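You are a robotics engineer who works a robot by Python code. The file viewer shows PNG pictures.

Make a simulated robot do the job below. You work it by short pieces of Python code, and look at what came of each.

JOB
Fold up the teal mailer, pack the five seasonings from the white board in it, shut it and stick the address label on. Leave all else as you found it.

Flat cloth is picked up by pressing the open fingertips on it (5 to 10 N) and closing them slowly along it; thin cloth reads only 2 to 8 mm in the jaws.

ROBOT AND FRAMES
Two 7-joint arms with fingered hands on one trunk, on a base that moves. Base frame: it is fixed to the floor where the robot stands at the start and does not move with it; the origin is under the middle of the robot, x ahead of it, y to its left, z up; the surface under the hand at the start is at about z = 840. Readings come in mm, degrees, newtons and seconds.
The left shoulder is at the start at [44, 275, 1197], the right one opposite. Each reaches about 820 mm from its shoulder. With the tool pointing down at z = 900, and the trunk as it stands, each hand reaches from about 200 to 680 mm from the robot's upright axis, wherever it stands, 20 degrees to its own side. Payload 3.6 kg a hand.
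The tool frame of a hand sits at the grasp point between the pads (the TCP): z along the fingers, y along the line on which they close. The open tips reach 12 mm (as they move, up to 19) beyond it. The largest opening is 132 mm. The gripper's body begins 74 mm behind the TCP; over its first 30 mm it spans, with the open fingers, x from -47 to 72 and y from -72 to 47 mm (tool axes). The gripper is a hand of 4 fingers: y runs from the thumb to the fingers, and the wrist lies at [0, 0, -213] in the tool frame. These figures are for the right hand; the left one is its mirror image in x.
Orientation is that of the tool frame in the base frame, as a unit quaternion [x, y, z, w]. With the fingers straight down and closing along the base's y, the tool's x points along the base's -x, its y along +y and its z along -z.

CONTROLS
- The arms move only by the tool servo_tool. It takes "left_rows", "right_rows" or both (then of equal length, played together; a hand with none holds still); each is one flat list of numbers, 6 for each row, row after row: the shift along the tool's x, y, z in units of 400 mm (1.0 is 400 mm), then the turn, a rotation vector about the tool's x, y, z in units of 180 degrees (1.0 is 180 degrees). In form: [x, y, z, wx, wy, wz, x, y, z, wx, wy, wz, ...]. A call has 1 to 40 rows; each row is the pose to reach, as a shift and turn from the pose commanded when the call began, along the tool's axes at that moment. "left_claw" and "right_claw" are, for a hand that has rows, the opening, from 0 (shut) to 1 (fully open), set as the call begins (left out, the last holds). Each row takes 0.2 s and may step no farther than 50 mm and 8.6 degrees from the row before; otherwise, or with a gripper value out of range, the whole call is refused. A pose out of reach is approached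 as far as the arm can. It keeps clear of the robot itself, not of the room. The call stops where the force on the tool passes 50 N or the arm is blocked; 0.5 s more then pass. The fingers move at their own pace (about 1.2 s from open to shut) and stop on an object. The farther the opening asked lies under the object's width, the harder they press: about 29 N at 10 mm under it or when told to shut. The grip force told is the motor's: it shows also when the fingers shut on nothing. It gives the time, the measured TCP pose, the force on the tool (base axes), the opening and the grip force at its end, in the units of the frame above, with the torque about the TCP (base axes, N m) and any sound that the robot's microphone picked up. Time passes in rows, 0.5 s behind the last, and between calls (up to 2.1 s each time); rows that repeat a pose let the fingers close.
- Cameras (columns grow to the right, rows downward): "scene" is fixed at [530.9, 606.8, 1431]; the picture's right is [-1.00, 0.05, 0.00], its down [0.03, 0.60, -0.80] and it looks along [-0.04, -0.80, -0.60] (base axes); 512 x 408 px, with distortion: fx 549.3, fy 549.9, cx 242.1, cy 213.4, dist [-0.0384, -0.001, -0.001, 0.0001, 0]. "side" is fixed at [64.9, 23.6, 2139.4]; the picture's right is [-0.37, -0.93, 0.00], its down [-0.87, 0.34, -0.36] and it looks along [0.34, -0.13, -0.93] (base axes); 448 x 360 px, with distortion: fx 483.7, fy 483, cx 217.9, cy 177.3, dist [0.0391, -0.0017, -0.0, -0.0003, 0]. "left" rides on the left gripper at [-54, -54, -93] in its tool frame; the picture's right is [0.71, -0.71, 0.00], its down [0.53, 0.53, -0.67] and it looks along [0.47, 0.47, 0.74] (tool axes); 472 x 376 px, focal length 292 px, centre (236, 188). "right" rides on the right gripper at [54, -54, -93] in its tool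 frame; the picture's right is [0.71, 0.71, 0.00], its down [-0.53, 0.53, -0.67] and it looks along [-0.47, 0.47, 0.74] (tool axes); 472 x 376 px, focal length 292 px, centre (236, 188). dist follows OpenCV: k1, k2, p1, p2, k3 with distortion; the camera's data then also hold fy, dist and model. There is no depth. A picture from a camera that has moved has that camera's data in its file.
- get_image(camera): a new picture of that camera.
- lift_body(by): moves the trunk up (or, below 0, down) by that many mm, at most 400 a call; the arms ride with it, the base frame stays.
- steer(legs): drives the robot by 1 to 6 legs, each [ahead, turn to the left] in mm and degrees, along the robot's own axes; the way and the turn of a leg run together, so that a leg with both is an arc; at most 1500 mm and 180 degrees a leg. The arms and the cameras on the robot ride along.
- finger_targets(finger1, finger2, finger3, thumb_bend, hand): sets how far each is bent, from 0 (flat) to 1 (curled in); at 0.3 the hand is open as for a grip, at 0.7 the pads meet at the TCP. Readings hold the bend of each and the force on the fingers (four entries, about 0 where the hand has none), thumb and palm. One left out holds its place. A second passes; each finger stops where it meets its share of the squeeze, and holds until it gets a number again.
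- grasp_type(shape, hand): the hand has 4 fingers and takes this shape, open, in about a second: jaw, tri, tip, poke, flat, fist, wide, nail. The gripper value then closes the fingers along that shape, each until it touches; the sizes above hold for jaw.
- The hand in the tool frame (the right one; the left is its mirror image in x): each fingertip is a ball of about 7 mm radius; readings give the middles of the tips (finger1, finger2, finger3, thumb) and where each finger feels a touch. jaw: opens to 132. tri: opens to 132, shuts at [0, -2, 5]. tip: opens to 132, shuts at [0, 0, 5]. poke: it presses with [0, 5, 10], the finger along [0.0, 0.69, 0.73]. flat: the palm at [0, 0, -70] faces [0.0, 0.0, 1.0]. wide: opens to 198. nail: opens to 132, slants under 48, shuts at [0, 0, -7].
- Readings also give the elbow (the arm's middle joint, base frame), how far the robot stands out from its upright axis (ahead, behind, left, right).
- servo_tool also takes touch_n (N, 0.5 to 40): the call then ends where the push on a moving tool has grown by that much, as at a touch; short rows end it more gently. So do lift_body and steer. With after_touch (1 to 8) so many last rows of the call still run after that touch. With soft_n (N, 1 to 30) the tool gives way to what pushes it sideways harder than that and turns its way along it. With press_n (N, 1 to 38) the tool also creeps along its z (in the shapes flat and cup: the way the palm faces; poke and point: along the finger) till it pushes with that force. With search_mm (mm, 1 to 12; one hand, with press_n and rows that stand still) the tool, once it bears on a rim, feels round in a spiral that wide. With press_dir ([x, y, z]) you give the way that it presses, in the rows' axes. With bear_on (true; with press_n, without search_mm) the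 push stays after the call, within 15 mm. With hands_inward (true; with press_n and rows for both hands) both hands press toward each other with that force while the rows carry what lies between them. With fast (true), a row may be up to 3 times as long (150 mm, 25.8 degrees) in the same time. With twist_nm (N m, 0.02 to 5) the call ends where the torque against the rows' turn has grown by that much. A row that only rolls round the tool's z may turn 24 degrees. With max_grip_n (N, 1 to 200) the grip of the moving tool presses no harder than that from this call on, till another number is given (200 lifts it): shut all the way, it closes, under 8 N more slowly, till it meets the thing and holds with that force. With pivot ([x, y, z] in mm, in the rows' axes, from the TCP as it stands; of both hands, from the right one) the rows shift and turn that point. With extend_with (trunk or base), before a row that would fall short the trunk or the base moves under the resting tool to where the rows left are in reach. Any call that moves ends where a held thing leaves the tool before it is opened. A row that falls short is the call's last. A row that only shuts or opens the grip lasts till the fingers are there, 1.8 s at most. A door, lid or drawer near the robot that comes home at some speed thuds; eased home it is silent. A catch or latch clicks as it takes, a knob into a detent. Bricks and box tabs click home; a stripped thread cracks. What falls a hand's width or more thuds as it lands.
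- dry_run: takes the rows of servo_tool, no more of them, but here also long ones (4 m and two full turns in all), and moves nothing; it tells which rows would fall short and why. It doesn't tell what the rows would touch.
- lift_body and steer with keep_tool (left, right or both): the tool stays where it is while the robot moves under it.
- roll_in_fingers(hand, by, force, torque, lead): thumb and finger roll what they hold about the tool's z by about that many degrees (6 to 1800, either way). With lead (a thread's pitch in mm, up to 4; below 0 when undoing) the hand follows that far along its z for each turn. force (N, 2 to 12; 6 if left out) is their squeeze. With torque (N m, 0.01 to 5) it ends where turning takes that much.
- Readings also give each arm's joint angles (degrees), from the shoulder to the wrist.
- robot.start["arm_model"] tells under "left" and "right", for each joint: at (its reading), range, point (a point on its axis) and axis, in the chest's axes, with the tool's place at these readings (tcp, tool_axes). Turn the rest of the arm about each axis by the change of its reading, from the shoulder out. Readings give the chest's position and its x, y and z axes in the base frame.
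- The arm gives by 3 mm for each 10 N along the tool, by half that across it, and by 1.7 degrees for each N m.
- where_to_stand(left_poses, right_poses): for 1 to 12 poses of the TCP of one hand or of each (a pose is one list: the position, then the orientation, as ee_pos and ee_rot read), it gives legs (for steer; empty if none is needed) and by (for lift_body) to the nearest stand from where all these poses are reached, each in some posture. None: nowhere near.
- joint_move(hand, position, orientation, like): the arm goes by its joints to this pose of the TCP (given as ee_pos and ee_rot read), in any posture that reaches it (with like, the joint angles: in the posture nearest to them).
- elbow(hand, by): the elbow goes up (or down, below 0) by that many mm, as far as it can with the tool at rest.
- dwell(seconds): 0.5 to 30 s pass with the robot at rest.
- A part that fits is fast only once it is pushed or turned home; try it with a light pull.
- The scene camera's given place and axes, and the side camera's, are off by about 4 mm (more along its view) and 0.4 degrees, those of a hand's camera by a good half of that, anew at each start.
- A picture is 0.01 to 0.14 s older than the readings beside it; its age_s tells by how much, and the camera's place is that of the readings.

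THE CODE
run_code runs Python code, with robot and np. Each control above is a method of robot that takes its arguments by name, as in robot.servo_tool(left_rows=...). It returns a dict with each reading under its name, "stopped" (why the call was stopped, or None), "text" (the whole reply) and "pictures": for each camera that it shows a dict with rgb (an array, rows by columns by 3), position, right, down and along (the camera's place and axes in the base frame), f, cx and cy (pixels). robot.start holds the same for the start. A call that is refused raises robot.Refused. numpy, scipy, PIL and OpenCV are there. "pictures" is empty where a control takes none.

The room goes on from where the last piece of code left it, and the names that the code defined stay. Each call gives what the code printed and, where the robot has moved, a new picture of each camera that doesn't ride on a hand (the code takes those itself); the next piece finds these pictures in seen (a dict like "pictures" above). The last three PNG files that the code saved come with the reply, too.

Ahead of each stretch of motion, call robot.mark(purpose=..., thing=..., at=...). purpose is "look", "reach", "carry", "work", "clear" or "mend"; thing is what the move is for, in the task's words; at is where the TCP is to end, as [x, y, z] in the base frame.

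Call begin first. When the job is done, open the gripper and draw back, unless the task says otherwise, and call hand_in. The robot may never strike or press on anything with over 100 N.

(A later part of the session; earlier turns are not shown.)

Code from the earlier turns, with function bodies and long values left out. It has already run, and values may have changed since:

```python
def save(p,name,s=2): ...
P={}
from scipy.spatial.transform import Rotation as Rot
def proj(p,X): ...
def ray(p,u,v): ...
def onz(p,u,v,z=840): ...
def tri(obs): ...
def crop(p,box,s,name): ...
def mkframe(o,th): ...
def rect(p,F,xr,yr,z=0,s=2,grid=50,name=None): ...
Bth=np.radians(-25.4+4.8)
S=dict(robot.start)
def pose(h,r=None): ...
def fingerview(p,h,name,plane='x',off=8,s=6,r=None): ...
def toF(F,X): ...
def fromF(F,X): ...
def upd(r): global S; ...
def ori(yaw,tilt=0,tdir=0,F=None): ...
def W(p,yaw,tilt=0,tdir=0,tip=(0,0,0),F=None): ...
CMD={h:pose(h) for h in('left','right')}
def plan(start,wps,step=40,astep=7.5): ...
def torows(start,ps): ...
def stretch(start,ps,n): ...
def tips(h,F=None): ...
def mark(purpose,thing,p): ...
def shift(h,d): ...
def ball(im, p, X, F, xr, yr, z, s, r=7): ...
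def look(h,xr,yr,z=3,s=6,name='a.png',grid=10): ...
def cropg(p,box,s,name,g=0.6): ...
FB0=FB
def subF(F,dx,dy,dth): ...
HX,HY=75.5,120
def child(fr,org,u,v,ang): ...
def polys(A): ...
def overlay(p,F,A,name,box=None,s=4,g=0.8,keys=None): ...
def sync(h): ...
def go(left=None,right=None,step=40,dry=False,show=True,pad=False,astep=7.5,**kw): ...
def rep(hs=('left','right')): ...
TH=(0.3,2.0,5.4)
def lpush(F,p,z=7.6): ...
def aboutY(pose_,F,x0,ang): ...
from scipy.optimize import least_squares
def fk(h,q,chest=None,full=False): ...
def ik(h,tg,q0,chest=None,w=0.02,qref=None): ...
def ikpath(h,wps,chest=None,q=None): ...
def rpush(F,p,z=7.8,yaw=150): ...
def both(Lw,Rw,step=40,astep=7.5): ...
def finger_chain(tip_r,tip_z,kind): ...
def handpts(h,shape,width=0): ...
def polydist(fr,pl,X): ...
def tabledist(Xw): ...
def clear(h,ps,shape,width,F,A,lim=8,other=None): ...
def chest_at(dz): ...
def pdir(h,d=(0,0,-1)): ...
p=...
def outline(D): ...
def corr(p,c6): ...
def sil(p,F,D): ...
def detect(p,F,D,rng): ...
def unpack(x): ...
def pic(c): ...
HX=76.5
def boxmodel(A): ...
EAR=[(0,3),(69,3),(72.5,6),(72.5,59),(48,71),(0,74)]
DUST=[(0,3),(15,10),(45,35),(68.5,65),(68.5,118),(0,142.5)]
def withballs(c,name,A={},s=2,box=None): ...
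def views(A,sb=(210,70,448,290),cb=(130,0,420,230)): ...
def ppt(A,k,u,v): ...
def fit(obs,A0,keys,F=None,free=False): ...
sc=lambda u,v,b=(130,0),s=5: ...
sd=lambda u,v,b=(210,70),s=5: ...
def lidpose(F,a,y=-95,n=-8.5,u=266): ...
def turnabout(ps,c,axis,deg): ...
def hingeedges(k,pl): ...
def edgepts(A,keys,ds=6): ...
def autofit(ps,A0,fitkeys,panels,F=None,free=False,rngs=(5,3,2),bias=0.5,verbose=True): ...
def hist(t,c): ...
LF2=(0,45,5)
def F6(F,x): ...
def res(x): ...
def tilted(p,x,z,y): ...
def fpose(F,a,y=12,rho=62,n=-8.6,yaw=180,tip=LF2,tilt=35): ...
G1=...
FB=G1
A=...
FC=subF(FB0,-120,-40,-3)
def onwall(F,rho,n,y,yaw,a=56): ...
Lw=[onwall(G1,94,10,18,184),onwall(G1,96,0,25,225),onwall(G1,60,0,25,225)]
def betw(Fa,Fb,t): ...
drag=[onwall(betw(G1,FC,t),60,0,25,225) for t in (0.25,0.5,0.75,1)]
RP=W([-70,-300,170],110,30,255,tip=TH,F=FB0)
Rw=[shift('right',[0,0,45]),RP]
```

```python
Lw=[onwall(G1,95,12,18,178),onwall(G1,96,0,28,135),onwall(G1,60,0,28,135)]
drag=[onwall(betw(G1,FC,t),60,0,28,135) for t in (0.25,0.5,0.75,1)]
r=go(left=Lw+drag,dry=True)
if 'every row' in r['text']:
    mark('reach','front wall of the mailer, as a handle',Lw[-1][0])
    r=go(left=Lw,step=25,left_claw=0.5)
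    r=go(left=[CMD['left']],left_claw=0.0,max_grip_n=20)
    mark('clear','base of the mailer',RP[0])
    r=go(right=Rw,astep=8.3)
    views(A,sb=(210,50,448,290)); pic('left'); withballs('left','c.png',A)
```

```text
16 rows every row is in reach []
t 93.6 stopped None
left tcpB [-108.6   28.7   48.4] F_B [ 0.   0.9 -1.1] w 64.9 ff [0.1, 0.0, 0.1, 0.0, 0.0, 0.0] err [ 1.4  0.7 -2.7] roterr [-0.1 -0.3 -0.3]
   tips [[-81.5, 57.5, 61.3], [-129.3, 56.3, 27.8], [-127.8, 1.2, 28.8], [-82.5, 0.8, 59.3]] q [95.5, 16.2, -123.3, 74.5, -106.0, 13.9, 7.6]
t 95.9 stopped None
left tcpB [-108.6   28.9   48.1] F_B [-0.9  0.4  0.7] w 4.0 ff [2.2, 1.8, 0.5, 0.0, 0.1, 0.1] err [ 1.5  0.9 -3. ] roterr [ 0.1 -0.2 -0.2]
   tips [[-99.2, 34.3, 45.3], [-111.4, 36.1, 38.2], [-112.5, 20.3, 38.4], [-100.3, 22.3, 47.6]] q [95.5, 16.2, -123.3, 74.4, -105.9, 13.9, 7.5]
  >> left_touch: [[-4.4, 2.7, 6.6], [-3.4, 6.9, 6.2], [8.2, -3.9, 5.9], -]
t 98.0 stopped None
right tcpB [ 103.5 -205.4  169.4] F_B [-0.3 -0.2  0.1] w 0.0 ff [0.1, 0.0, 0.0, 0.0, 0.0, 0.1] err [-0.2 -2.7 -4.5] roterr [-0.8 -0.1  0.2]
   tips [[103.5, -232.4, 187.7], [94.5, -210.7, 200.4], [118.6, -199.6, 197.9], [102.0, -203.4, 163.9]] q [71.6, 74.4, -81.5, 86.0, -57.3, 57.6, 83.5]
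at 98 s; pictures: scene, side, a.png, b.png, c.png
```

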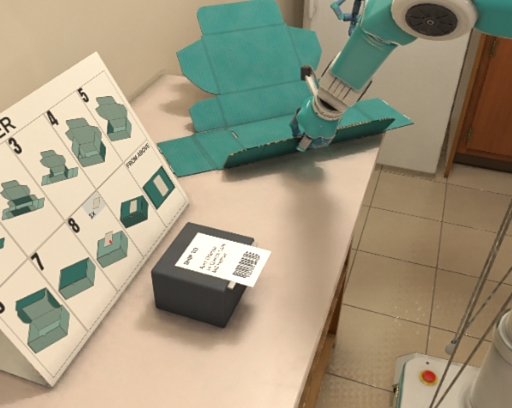

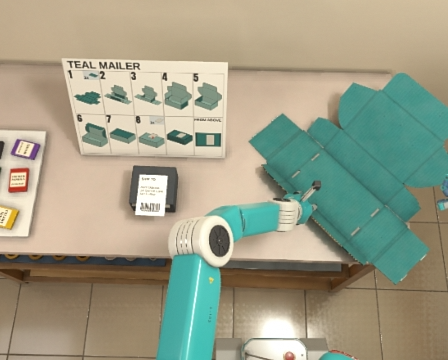

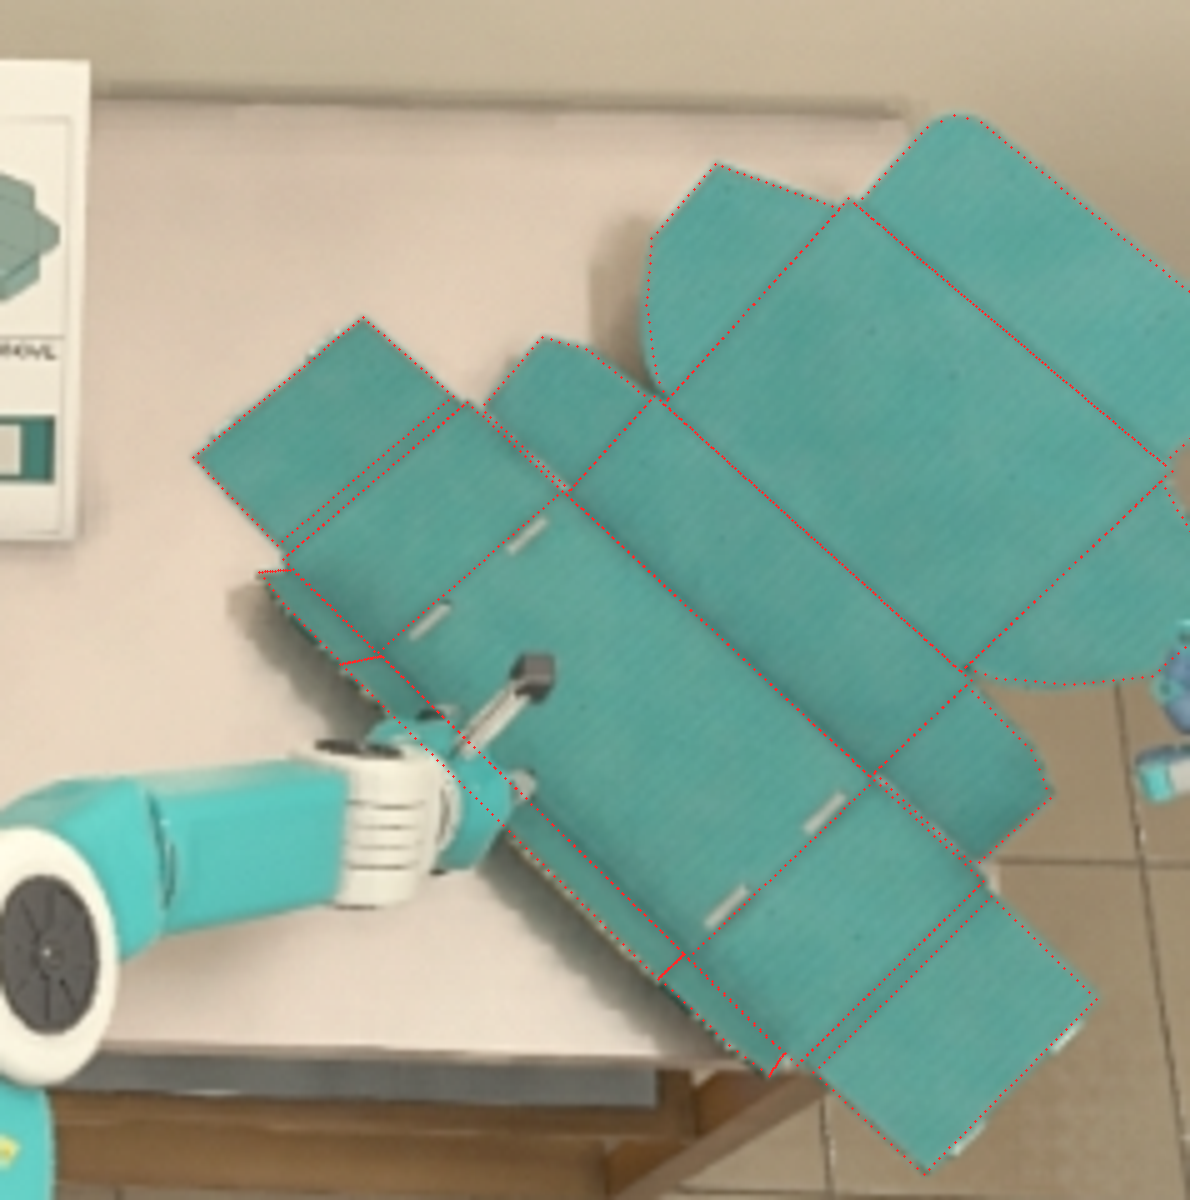

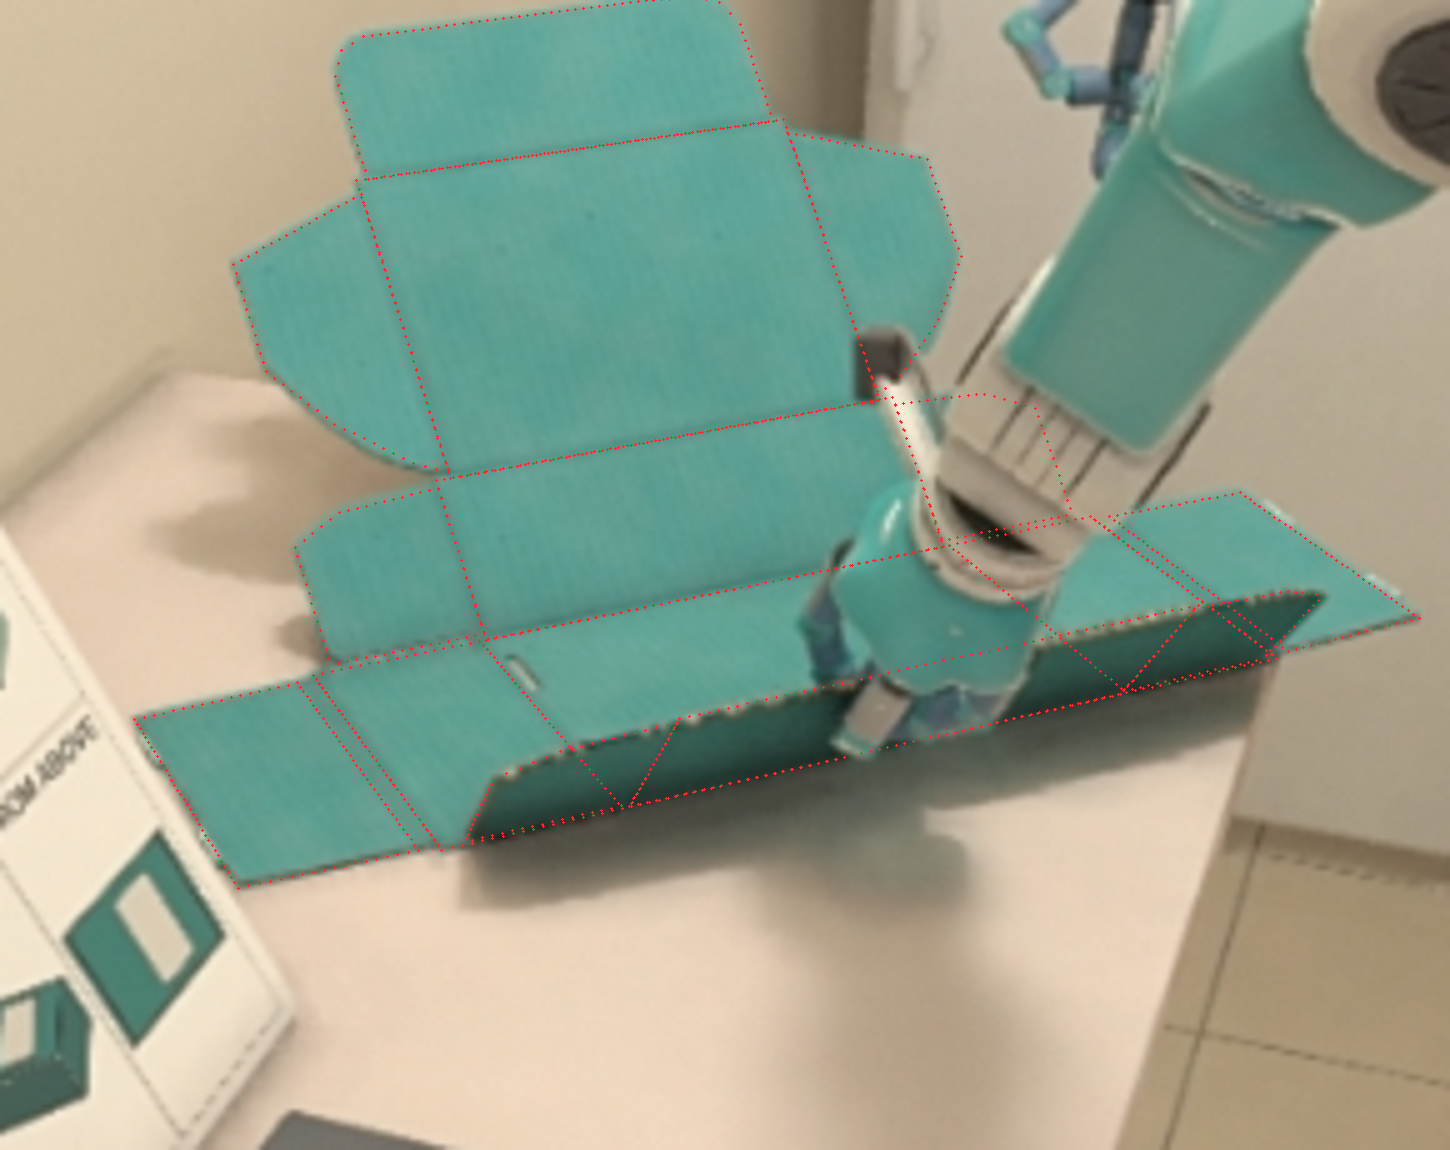

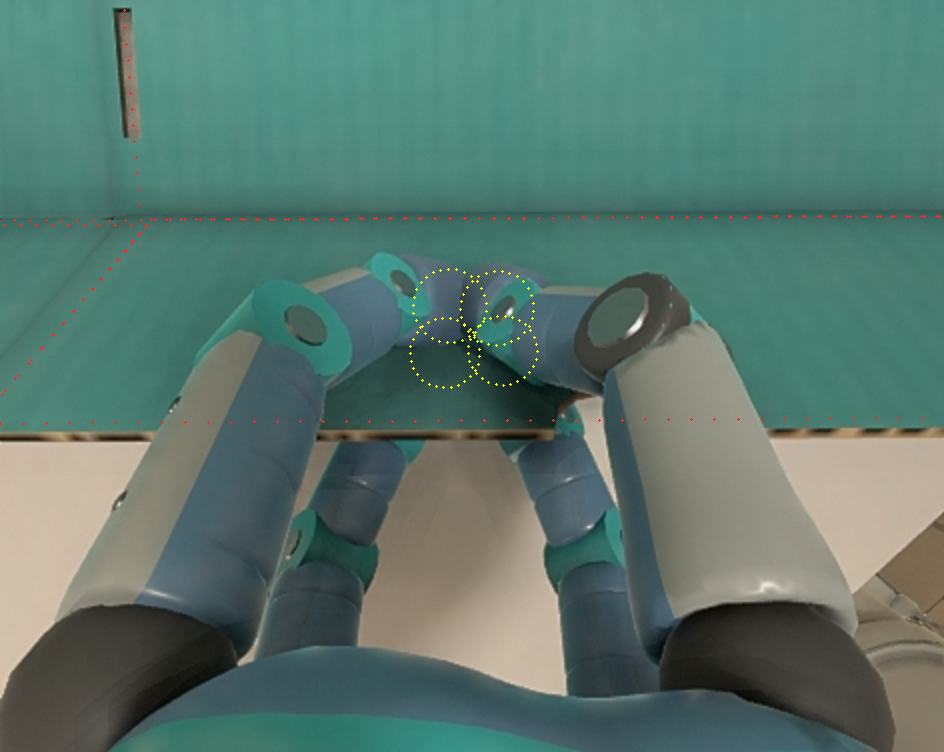

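```python
views(A)
p=pic('left'); save(p['rgb'],'c.png') if True else None
print(rep())
print(go(left=drag,step=15,dry=True))
```

```text
Traceback (most recent call last):
  File "code60", line 2, in <module>
    p=pic('left'); save(p['rgb'],'c.png') if True else None
                   ~~~~^^^^^^^^^^^^^^^^^^
  File "code1", line 8, in save
    im=Image.fromarray(np.asarray(p['rgb']).astype(np.uint8)); im=im.resize((im.width*s,im.height*s),Image.LANCZOS); im.save(name)
                                  ~^^^^^^^
IndexError: only integers, slices (`:`), ellipsis (`...`), numpy.newaxis (`None`) and integer or boolean arrays are valid indices
at 98 s; pictures: a.png, b.png
```

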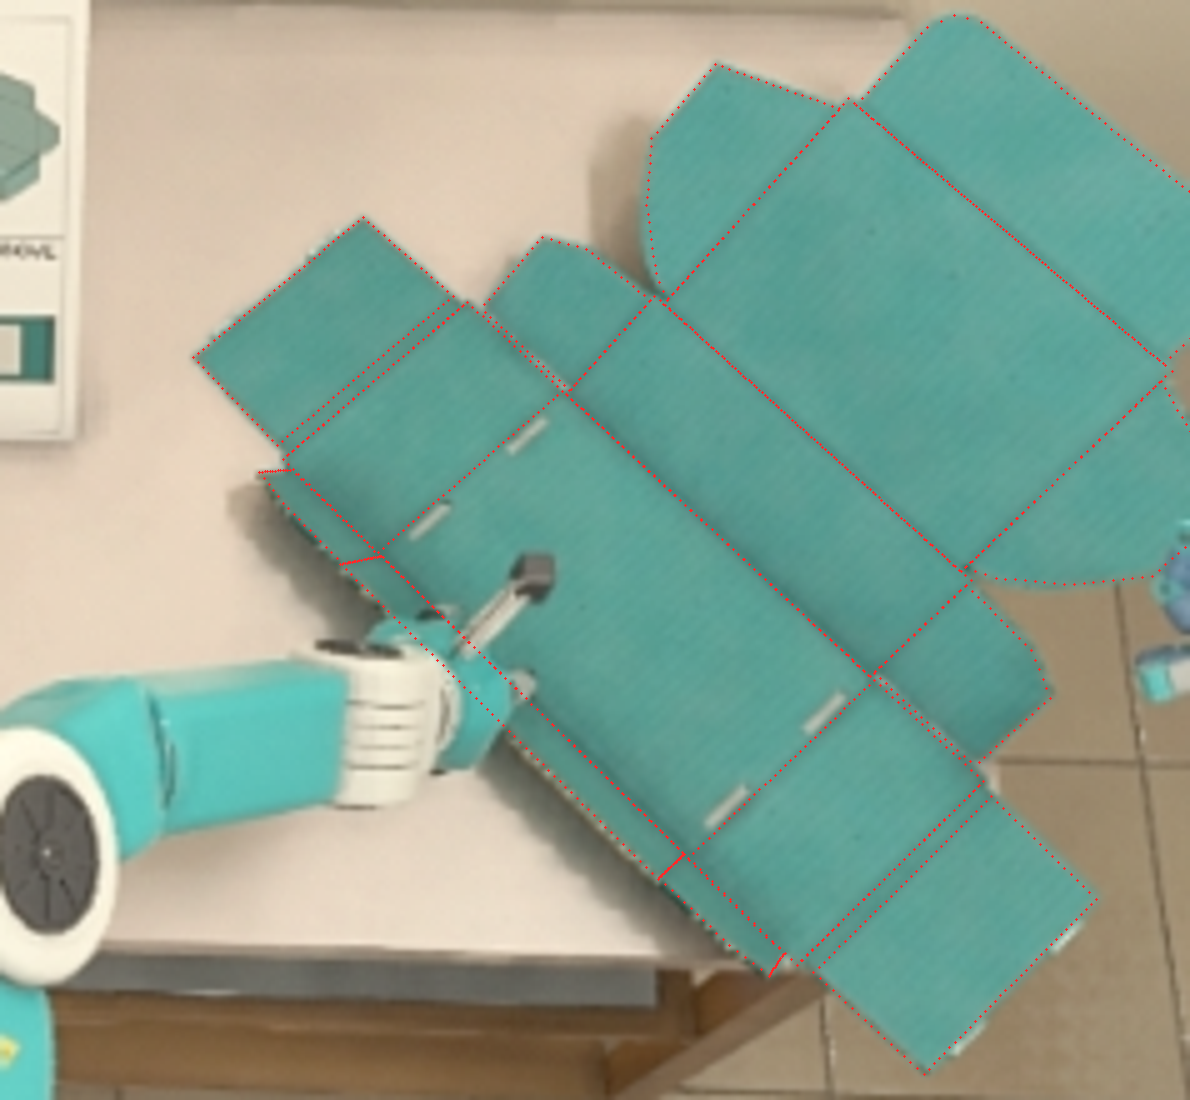

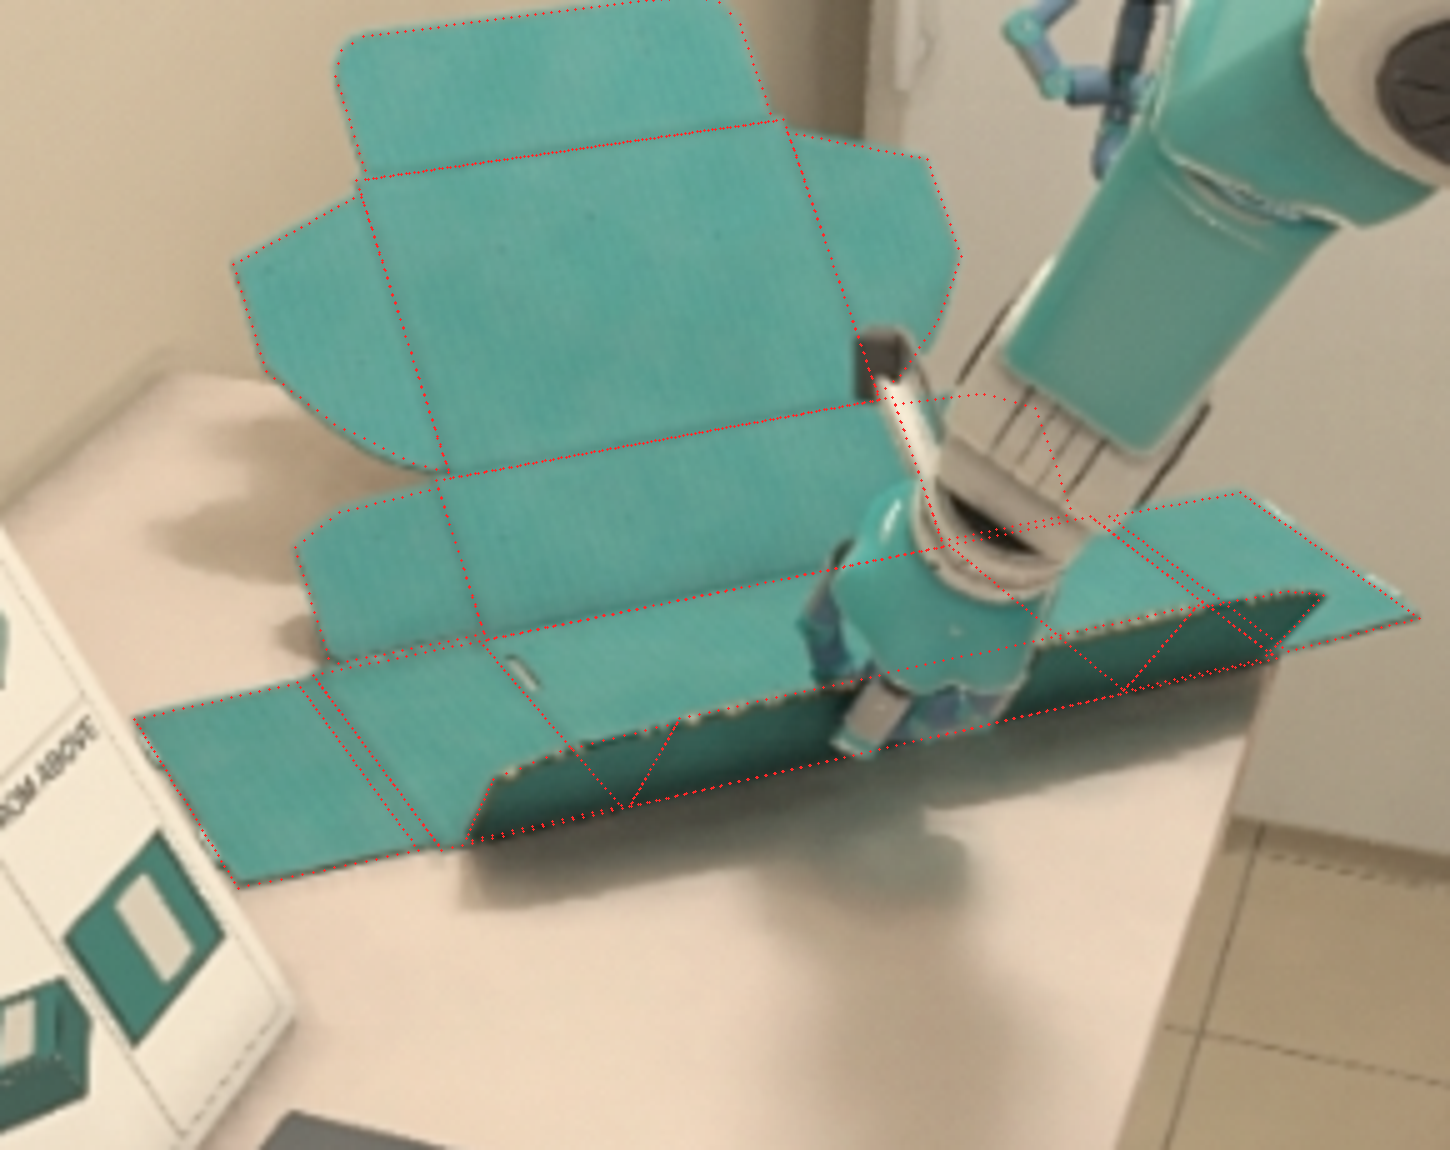

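```python
print(go(left=drag,step=15,dry=True))
mark('carry','teal mailer blank',drag[-1][0])
r=go(left=drag,step=15)
FB=FC
views(A,sb=(170,70,448,330),cb=(100,0,460,300))
```

```text
15 rows every row is in reach []
{'stopped': None, 'text': 'every row is in reach\nleft fingertips at the last pose, as now bent (base frame): [[179.0, -286.0, 887.0], [171.0, -281.0, 881.0], [166.0, -293.0, 880.0], [175.0, -295.0, 887.0]]', 'every row is in reach': '', 'left fingertips at the last pose, as now bent (base frame)': [[179.0, -286.0, 887.0], [171.0, -281.0, 881.0], [166.0, -293.0, 880.0], [175.0, -295.0, 887.0]], 'pictures': {}}
t 102.2 stopped None
left tcpB [-225.8 -125.6   46.5] F_B [ 0.8 -1.  -0.1] w 4.7 ff [21.7, 15.8, 20.9, 0.0, 23.1, 0.1] err [-0.6  1.3 -4.6] roterr [ 0.1 -0.1 -0.4]
   tips [[-224.2, -116.9, 45.2], [-232.0, -123.3, 40.4], [-222.8, -130.9, 39.5], [-218.5, -124.7, 46.1]] q [82.4, 6.3, -101.9, 104.8, -139.0, 85.0, 79.6]
  >> left_touch: [[-4.6, 1.4, 7.3], [-1.7, 6.2, 5.4], [5.9, -2.9, 6.4], [1.3, -3.0, 3.8]]
at 102 s; pictures: scene, side, a.png, b.png
```

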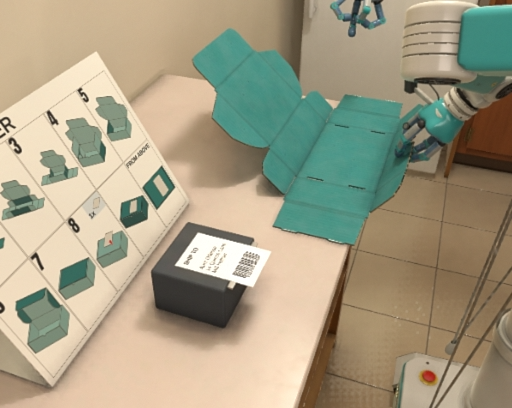

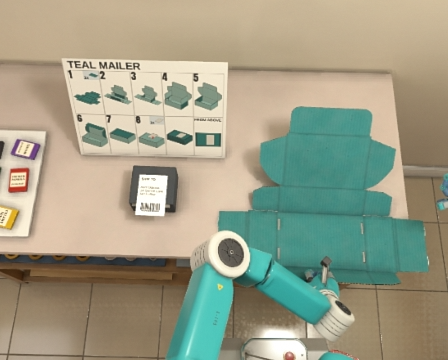

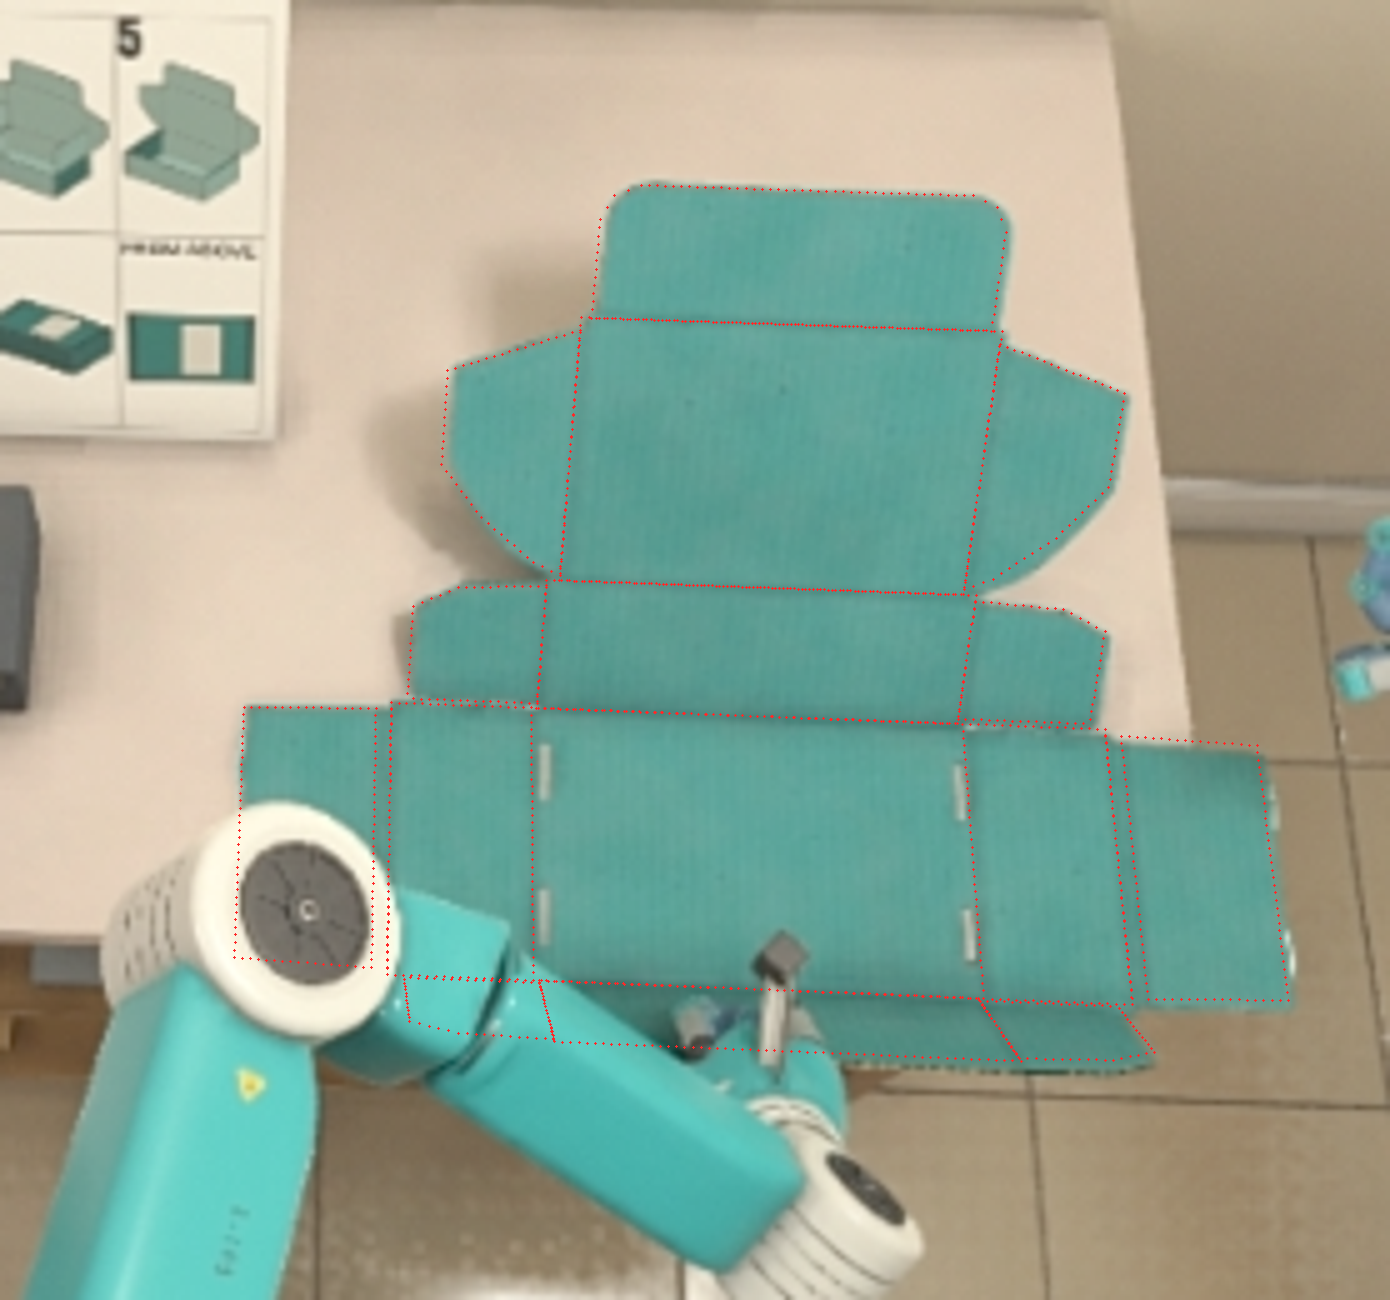

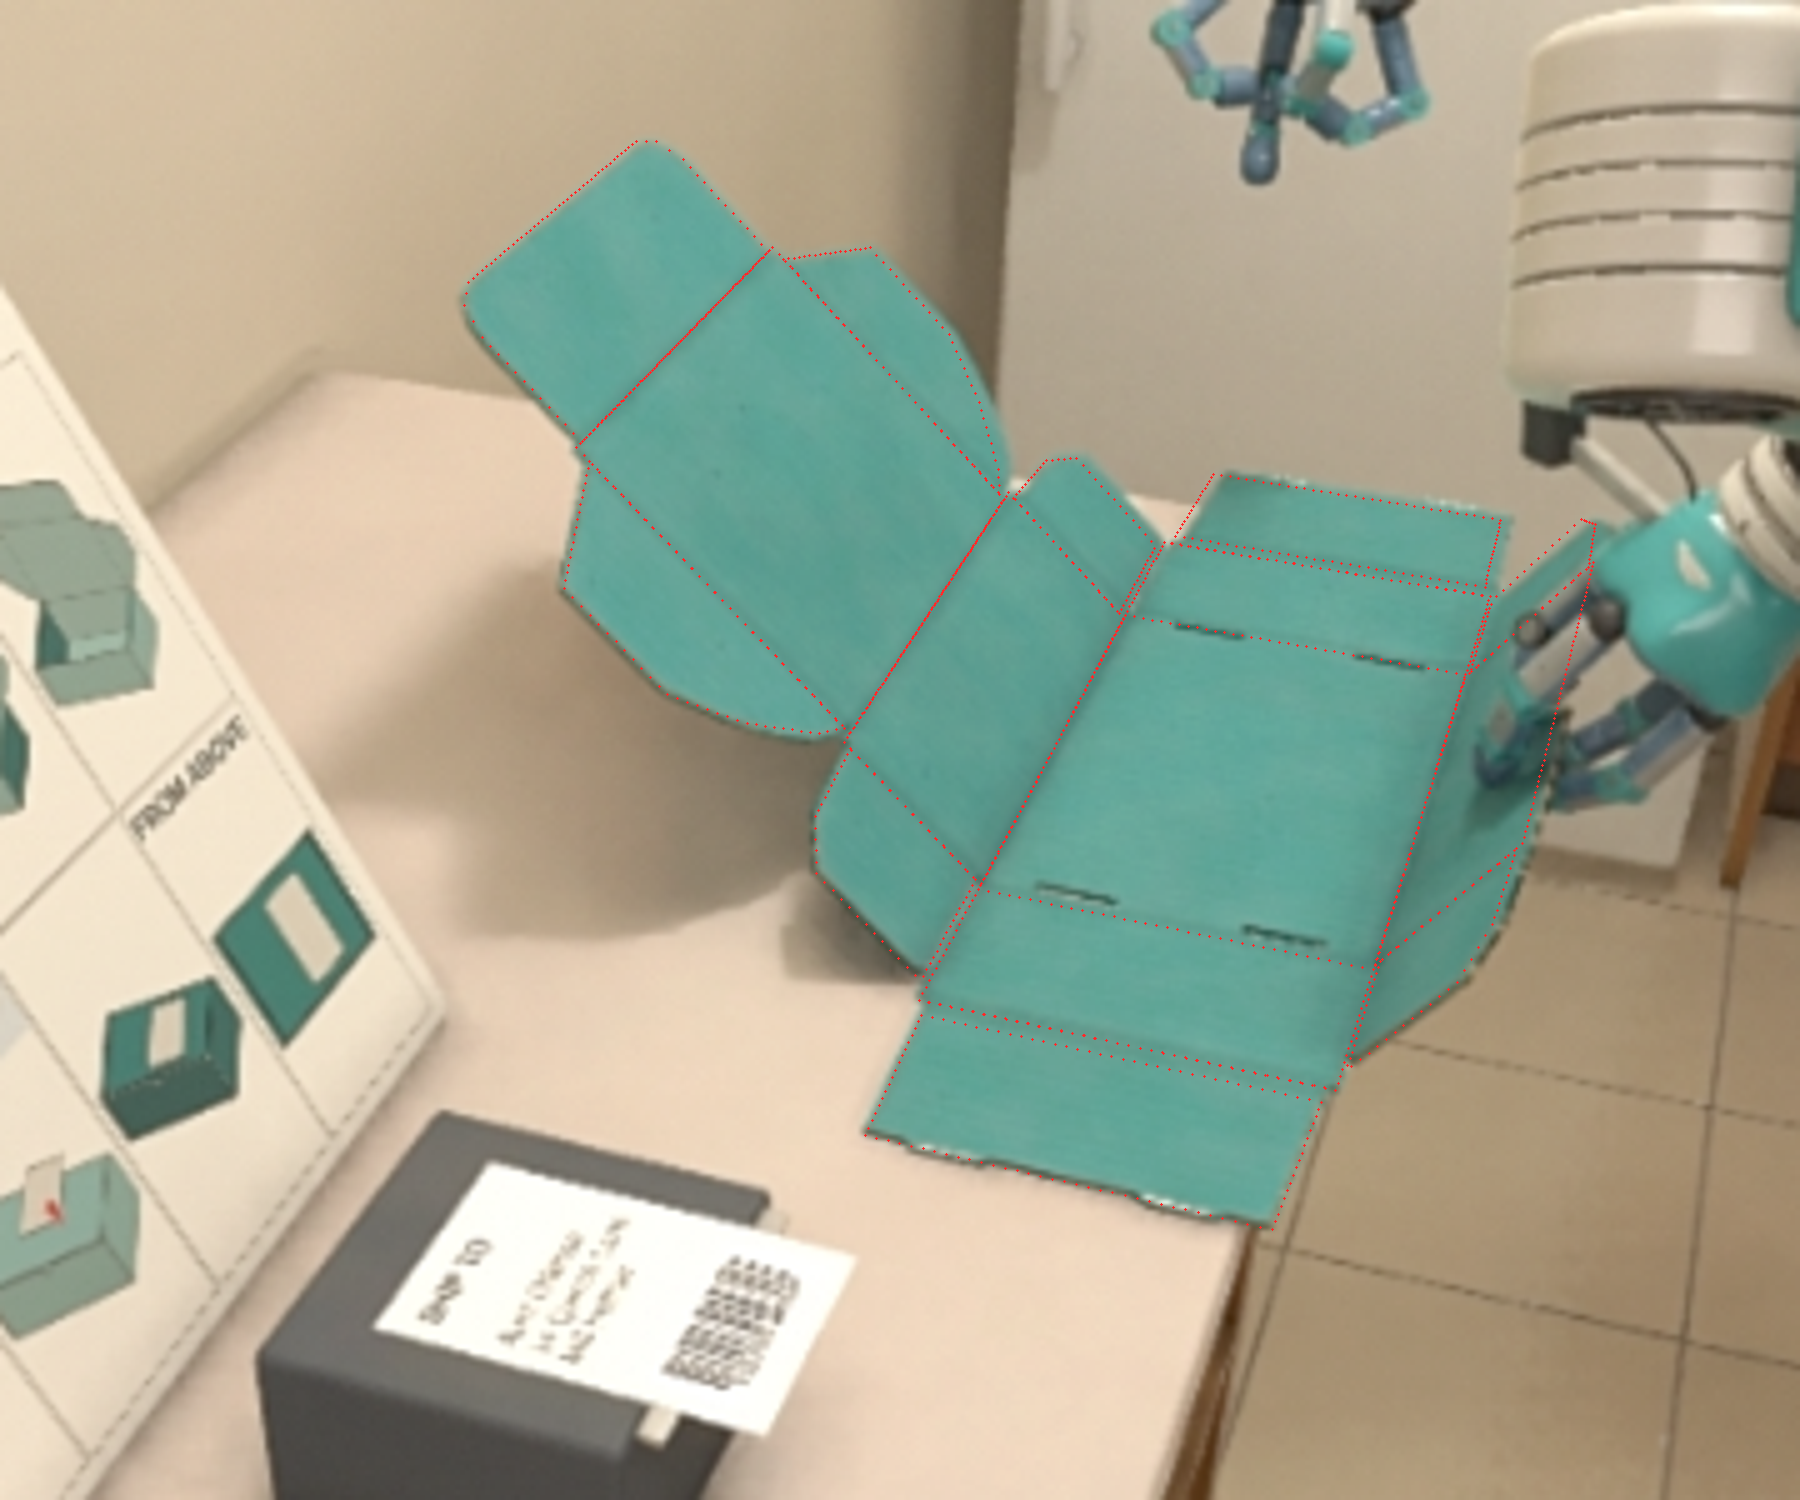

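```python
print(EAR,DUST,HX,HY)
A,FB=autofit([P['side'],P['scene']],A,['K','lid'],['eKL','eKR','dL','dR','tuck','iL','iR'],free=True)
rb=S['robot x, y, heading']; print(rb,toF(FB,[rb[0],rb[1],840]), toF(FB0,FB[0]))
# table edges in FB
for y in(-280,-100,100,300): print(toF(FB,fromF(FB0,[-167+0.052*y,y,0])))
for x in(-150,100): print(toF(FB,fromF(FB0,[x,-291-0.047*x,0])))
for X in([-37,352,0],[80,352,0],[128,216,0],[277,210,268]): print(toF(FB,fromF(FB0,X)))
print(S['text'])
```

```text
[(0, 3), (69, 3), (72.5, 6), (72.5, 59), (48, 71), (0, 74)] [(0, 3), (15, 10), (45, 35), (68.5, 65), (68.5, 118), (0, 142.5)] 76.5 120
{'K': 40.5, 'lid': 0.6} [-1.9 -0.7 -0.7] [185, 186] rms 0.33
[-142.6, -123.7, -21.4] [-461.3   48.7    0. ] [-121.9  -40.6    0. ]
[ -44.3 -242.7    0. ]
[-46.4 -62.5   0. ]
[-48.7 137.8   0. ]
[-51.1 338.    0. ]
[ -12.5 -244.7    0. ]
[ 237.7 -240.5    0. ]
[ 59.8 397.2   0. ]
[176.5 404.7   0. ]
[233.1 272.    0. ]
[382.2 275.5 268. ]
time: 102.2
left_ee_pos: [171.4, -287.0, 886.5]
left_ee_rot: [-0.174, 0.94, -0.166, 0.242]
left_contact_force: [-0.7, -1.1, -0.1]
left_wrist_torque: [0.01, 0.01, -0.04]
left_grip_width: 4.7
left_gripper_force: 20.5
left_shape: jaw
left_bend: [0.7, 0.7, 0.7, 0.68]
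left_finger forces: [21.7, 15.8, 20.9, 0.0, 23.1, 0.1]
left_fingertips: [[-7.3, -0.3, 5.2], [-0.3, 8.2, 3.6], [7.9, -0.4, 4.8], [0.0, -6.5, 3.6]]
left_touch: [[-4.6, 1.4, 7.3], [-1.7, 6.2, 5.4], [5.9, -2.9, 6.4], [1.3, -3.0, 3.8]]
left_joint angles: [82.4, 6.3, -101.9, 104.8, -139.0, 85.0, 79.6]
left_elbow: [249.6, -53.5, 1186.8]
right_ee_pos: [211.7, -623.4, 1009.0]
right_ee_rot: [0.005, 0.968, 0.207, 0.142]
right_contact_force: [0.4, 0.9, 0.2]
right_wrist_torque: [-0.01, 0.02, 0.0]
right_grip_width: 0.0
right_gripper_force: 0.1
right_shape: poke
right_bend: [0.77, 0.77, 0.77, 0.91]
right_finger forces: [0.1, 0.0, 0.1, 0.1, 0.0, 0.0]
right_fingertips: [[18.7, 0.1, -26.8], [-0.3, 19.0, -26.7], [-18.9, -0.1, -26.8], [0.4, -0.3, 6.0]]
right_joint angles: [71.6, 74.3, -81.5, 85.9, -57.3, 57.6, 83.6]
right_elbow: [-126.6, -701.8, 1272.9]
left joints allow a turn about the tool's z of: [70.0, -120.0]
trunk travel left (down, up): [-520.0, 155.0]
robot x, y, heading: [-142.6, -123.7, -21.4]
stands out: [577.0, 250.0, 351.0, 601.0]
chest position: [-141.5, -124.6, 1240.8]
chest axes: [[0.9313, -0.3642, -0.0083], [0.3642, 0.9313, 0.0001], [0.0077, -0.0031, 1.0]]
at 102 s; pictures: none, as the robot has not moved
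```

```python
TH=np.array([0.3,1.0,5.7])
def kpt(K,rho,y,n=-8.6):
    a=np.radians(K); return np.array([HX+rho*np.cos(a)-n*np.sin(a),y,1.4+rho*np.sin(a)+n*np.cos(a)])
def mind(h,ps,shape,width,F,A,skip=('thT',),panels=None):
    names,X,rad=HP[(h,shape,width)] if (h,shape,width) in HP else HP.setdefault((h,shape,width),handpts(h,shape,width))
    m=np.array([n not in skip for n in names]); Xw=X[m]@ps[1].T+ps[0]; XF=toF(F,Xw)
    d=[(polydist(fr,pl,XF)-rad[m]).min() for k,(fr,pl) in boxmodel(A).items() if panels is None or k in panels]
    return min(min(d),(tabledist(Xw)-rad[m]).min())
HP={}
sh=fk('right',S['right_joint angles'],None,True)[2][1]; print(toF(FB,sh))
for K in(41,55,70,85,100,115,130,150,170):
    out=[]
    for tilt in(40,50,60,70,80,90):
        for td in(230,245,260,275,290):
            for yaw in range(0,181,30):
                ps=W(kpt(K,170,-160),yaw,tilt,td,tip=TH); wr=ps[0]-213*ps[1][:,2]
                if np.linalg.norm(wr-sh)>585: continue
                d=mind('right',ps,'poke',0,FB,{'K':K,'F':56 if K<160 else 20},skip=('thT','thc'),panels=('lid','dR','K','eKR','sR','iR','F','eFR'))
                out.append((round(d),tilt,td,yaw))
    out.sort(reverse=True); print(K,out[:10])
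```

```text
[-407.9 -227.8  415.1]
41 [(2, 90, 230, 60), (1, 40, 230, 0), (-1, 80, 230, 60), (-1, 60, 245, 120), (-1, 50, 230, 0), (-2, 60, 245, 90), (-2, 50, 245, 0), (-2, 40, 245, 0), (-2, 40, 230, 30), (-3, 90, 230, 150)]
55 [(1, 80, 245, 150), (1, 80, 245, 90), (0, 90, 230, 90), (0, 70, 245, 150), (0, 70, 245, 120), (0, 50, 260, 0), (-1, 90, 245, 180), (-1, 70, 245, 90), (-1, 60, 245, 0), (-1, 60, 230, 0)]
70 [(5, 80, 260, 120), (5, 70, 260, 120), (3, 60, 260, 120), (2, 80, 260, 180), (2, 80, 260, 90), (2, 80, 245, 150), (2, 80, 245, 120), (2, 50, 260, 120), (2, 40, 275, 150), (1, 90, 245, 150)]
85 [(5, 90, 260, 120), (4, 80, 260, 150), (4, 70, 275, 180), (3, 80, 260, 120), (3, 70, 260, 150), (3, 60, 275, 180), (3, 50, 260, 150), (3, 40, 260, 150), (2, 90, 260, 180), (2, 90, 245, 180)]
100 [(8, 70, 290, 120), (7, 60, 290, 120), (6, 80, 275, 180), (5, 90, 275, 150), (5, 70, 290, 180), (5, 50, 290, 120), (4, 90, 275, 120), (4, 90, 260, 150), (4, 80, 260, 150), (4, 70, 275, 180)]
115 [(8, 60, 290, 120), (7, 90, 290, 150), (7, 80, 290, 180), (7, 80, 290, 150), (7, 70, 290, 150), (7, 60, 290, 150), (6, 70, 290, 120), (6, 60, 275, 120), (6, 50, 290, 150), (6, 50, 290, 120)]
130 [(13, 50, 290, 150), (12, 40, 290, 150), (11, 60, 290, 150), (9, 70, 290, 150), (8, 50, 290, 120), (7, 80, 290, 180), (7, 80, 290, 150), (7, 50, 275, 150), (7, 40, 275, 150), (6, 70, 290, 180)]
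150 [(14, 40, 290, 180), (13, 50, 290, 180), (13, 40, 290, 150), (13, 40, 275, 150), (12, 60, 290, 180), (11, 50, 290, 150), (11, 50, 275, 150), (11, 40, 260, 150), (10, 40, 290, 0), (9, 70, 290, 180)]
170 [(15, 40, 275, 180), (14, 40, 290, 0), (14, 40, 260, 180), (13, 50, 290, 0), (13, 50, 275, 180), (13, 40, 290, 180), (12, 40, 275, 0), (12, 40, 260, 150), (12, 40, 245, 150), (11, 60, 290, 0)]
at 102 s; pictures: none, as the robot has not moved
```

```python
def dists(h,ps,shape,width,F,M,skip=('thT',),table=True):
    names,X,rad=HP[(h,shape,width)] if (h,shape,width) in HP else HP.setdefault((h,shape,width),handpts(h,shape,width))
    m=np.array([n not in skip for n in names]); Xw=X[m]@ps[1].T+ps[0]; XF=toF(F,Xw)
    d=np.min([polydist(fr,pl,XF) for fr,pl in M]+([tabledist(Xw)] if table else []),0)-rad[m]
    return d
Ks=[41,55,70,85,100,115,130,145,158,170]
Ms=[[v for k,v in boxmodel({'K':K,'F':56 if K<160 else 25}).items() if k in('lid','dR','K','eKR','iR','eFR','tuck')] for K in Ks]
def un(x):
    x=x.reshape(-1,5); return [W(kpt(K,v[3],v[4]),v[0],v[1],v[2],tip=TH) for K,v in zip(Ks,x)]
ytar=[-160,-160,-160,-160,-150,-120,-95,-85,-80,-80]; rtar=[165,165,165,170,175,175,170,150,130,115]
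def res(x):
    pss=un(x); v=x.reshape(-1,5); out=[]
    for i,ps in enumerate(pss):
        d=dists('right',ps,'poke',0,FB,Ms[i]); out.append(np.maximum(7-d,0)*1.0)
        wr=ps[0]-213*ps[1][:,2]; out.append([max(np.linalg.norm(wr-sh)-575,0)*0.5,max(-167-v[i,4],0)*3,(v[i,4]-ytar[i])*0.06,(v[i,3]-rtar[i])*0.2,max(v[i,1]-85,0)*0.3])
        if i: out.append(np.degrees(Rot.from_matrix(ps[1]@pss[i-1][1].T).as_rotvec())*0.12); out.append([(v[i,4]-v[i-1,4])*0.05])
    return np.concatenate(out)
best=[]
for x0 in([[120,70,245],[120,70,245],[120,70,260],[120,70,265],[120,65,280],[130,60,290],[150,50,290],[150,45,285],[160,40,280],[160,40,275]],
          [[60,60,235],[80,70,245],[100,75,255],[120,70,265],[120,65,280],[130,60,290],[150,50,290],[150,45,285],[160,40,280],[160,40,275]]):
    x0=np.c_[np.array(x0,float),rtar,[-166]*5+[-150,-130,-110,-90,-80]].ravel()
    s=least_squares(res,x0,max_nfev=40,diff_step=1e-3); best.append(s); print(s.cost)
    for K,v,ps,M in zip(Ks,s.x.reshape(-1,5),un(s.x),Ms): print(K,np.round(v),round(dists('right',ps,'poke',0,FB,M).min(),1),round(np.linalg.norm(ps[0]-213*ps[1][:,2]-sh)))
```

```text
74.93011123859708
41 [ 100.   88.  232.  157. -167.] 1.1 578
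55 [ 120.   85.  245.  161. -167.] 1.7 577
70 [ 142.   74.  261.  165. -167.] 3.4 576
85 [ 157.   65.  279.  170. -167.] 6.2 575
100 [ 166.   56.  292.  178. -164.] 6.8 555
115 [ 174.   49.  305.  176. -145.] 6.8 526
130 [ 178.   43.  311.  170. -109.] 6.9 495
145 [178.  41. 310. 150. -92.] 7.0 487
158 [178.  39. 310. 130. -84.] 7.0 494
170 [179.  37. 309. 115. -82.] 6.8 504
75.09480612258369
41 [ 102.   88.  232.  157. -167.] 1.1 578
55 [ 121.   86.  245.  161. -167.] 1.7 577
70 [ 142.   75.  261.  165. -167.] 3.5 576
85 [ 157.   65.  279.  170. -167.] 6.2 575
100 [ 166.   56.  293.  179. -163.] 6.9 554
115 [ 174.   48.  305.  176. -145.] 6.8 526
130 [ 178.   43.  311.  170. -109.] 6.9 496
145 [178.  41. 311. 150. -91.] 7.0 488
158 [179.  39. 310. 130. -84.] 7.0 495
170 [179.  37. 310. 115. -82.] 6.8 505
at 102 s; pictures: none, as the robot has not moved
```

```python
LIM=592
def res(x):
    pss=un(x); v=x.reshape(-1,5); out=[]
    for i,ps in enumerate(pss):
        d=dists('right',ps,'poke',0,FB,Ms[i]); out.append(np.maximum(7-d,0)*1.3)
        wr=ps[0]-213*ps[1][:,2]; out.append([max(np.linalg.norm(wr-sh)-LIM,0)*1,max(-166-v[i,4],0)*3,(v[i,4]-ytar[i])*0.06,(v[i,3]-rtar[i])*0.2,max(v[i,1]-85,0)*0.3,max(v[i,2]-292,0)*0.3])
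        if i: out.append(np.degrees(Rot.from_matrix(ps[1]@pss[i-1][1].T).as_rotvec())*0.12); out.append([(v[i,4]-v[i-1,4])*0.05])
    return np.concatenate(out)
s=least_squares(res,best[0].x,max_nfev=40,diff_step=1e-3); kv=s.x.reshape(-1,5)
for K,v,ps,M in zip(Ks,kv,un(s.x),Ms): print(K,np.round(v),round(dists('right',ps,'poke',0,FB,M).min(),1),round(np.linalg.norm(ps[0]-213*ps[1][:,2]-sh)),clear('right',ps,'poke',0,FB,{'K':K,'F':30}))
pre=W(kpt(41,kv[0,3],-215,n=-14),*kv[0,:3],tip=TH)
ikpath('right',[pre]+un(s.x))
go(right=[pre]+un(s.x),dry=True)
```

```text
41 [ 104.   89.  237.  157. -166.] 1.7 593 dR/thT:-1 dR/thc:2 dR/thb:6 dR/f1T:7 table/cam:7 dR/f1c:8
55 [ 123.   86.  249.  160. -166.] 2.4 593 dR/thT:-1 dR/thc:2 dR/f1T:7 dR/thb:7
70 [ 146.   76.  266.  165. -166.] 4.2 592 dR/thT:-1 dR/thc:4 dR/f3c:7 dR/f3T:8
85 [ 159.   67.  280.  170. -166.] 6.5 584 dR/thT:-1 dR/f2T:7 dR/thc:7
100 [ 164.   56.  288.  178. -166.] 6.9 543 dR/thT:0 dR/f2T:7 dR/f2c:8 dR/thc:8
115 [ 167.   45.  293.  178. -149.] 6.9 492 dR/thT:0 dR/f1b:7 dR/f1c:7 dR/f2c:7 dR/f2T:8
130 [ 171.   35.  304.  170. -110.] 6.0 465 dR/thT:0 lid/thT:0 dR/f1b:6 dR/f2b:6
145 [171.  30. 293. 150. -92.] 6.9 432 lid/thT:0 dR/f1b:7
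158 [171.  30. 292. 130. -84.] 7.5 444 lid/thT:0 dR/f1b:8
170 [171.  30. 292. 115. -82.] 7.8 461 lid/thT:1 lid/thc:8
0 [ 50.  30. -44.  12. -13.  70.  13.] err 3 1 elbow [-299. -348.  249.]
1 [ 45.  33. -44.  32. -13.  56.  15.] err 0 0 elbow [-321. -369.  232.]
2 [ 49.  37. -49.  33. -17.  67.  14.] err 0 0 elbow [-311. -383.  256.]
3 [ 57.  41. -58.  33. -24.  80.  15.] err 0 0 elbow [-293. -390.  299.]
4 [ 63.  46. -68.  40. -27.  87.  16.] err 0 0 elbow [-287. -402.  332.]
5 [ 66.  57. -74.  63. -32.  79.  24.] err 0 0 elbow [-307. -443.  371.]
6 [ 70.  62. -79.  82. -42.  70.  34.] err 0 0 elbow [-319. -460.  398.]
7 [ 74.  58. -84.  90. -54.  66.  46.] err 0 0 elbow [-299. -437.  403.]
8 [ 71.  58. -85. 100. -68.  54.  55.] err 0 0 elbow [-303. -442.  387.]
9 [ 66.  54. -85.  96. -71.  52.  54.] err 0 0 elbow [-301. -433.  359.]
10 [ 63.  51. -83.  91. -73.  52.  52.] err 0 0 elbow [-301. -424.  336.]
29 rows right hand would fall short: row 9 (row 9: the arm is stretched; short by 5.0 mm and 2.0 degrees; another posture of the arm reaches the last pose; with extend_with the robot looks for a place from which the rows are in reach) []
at 102 s; pictures: scene, side
```

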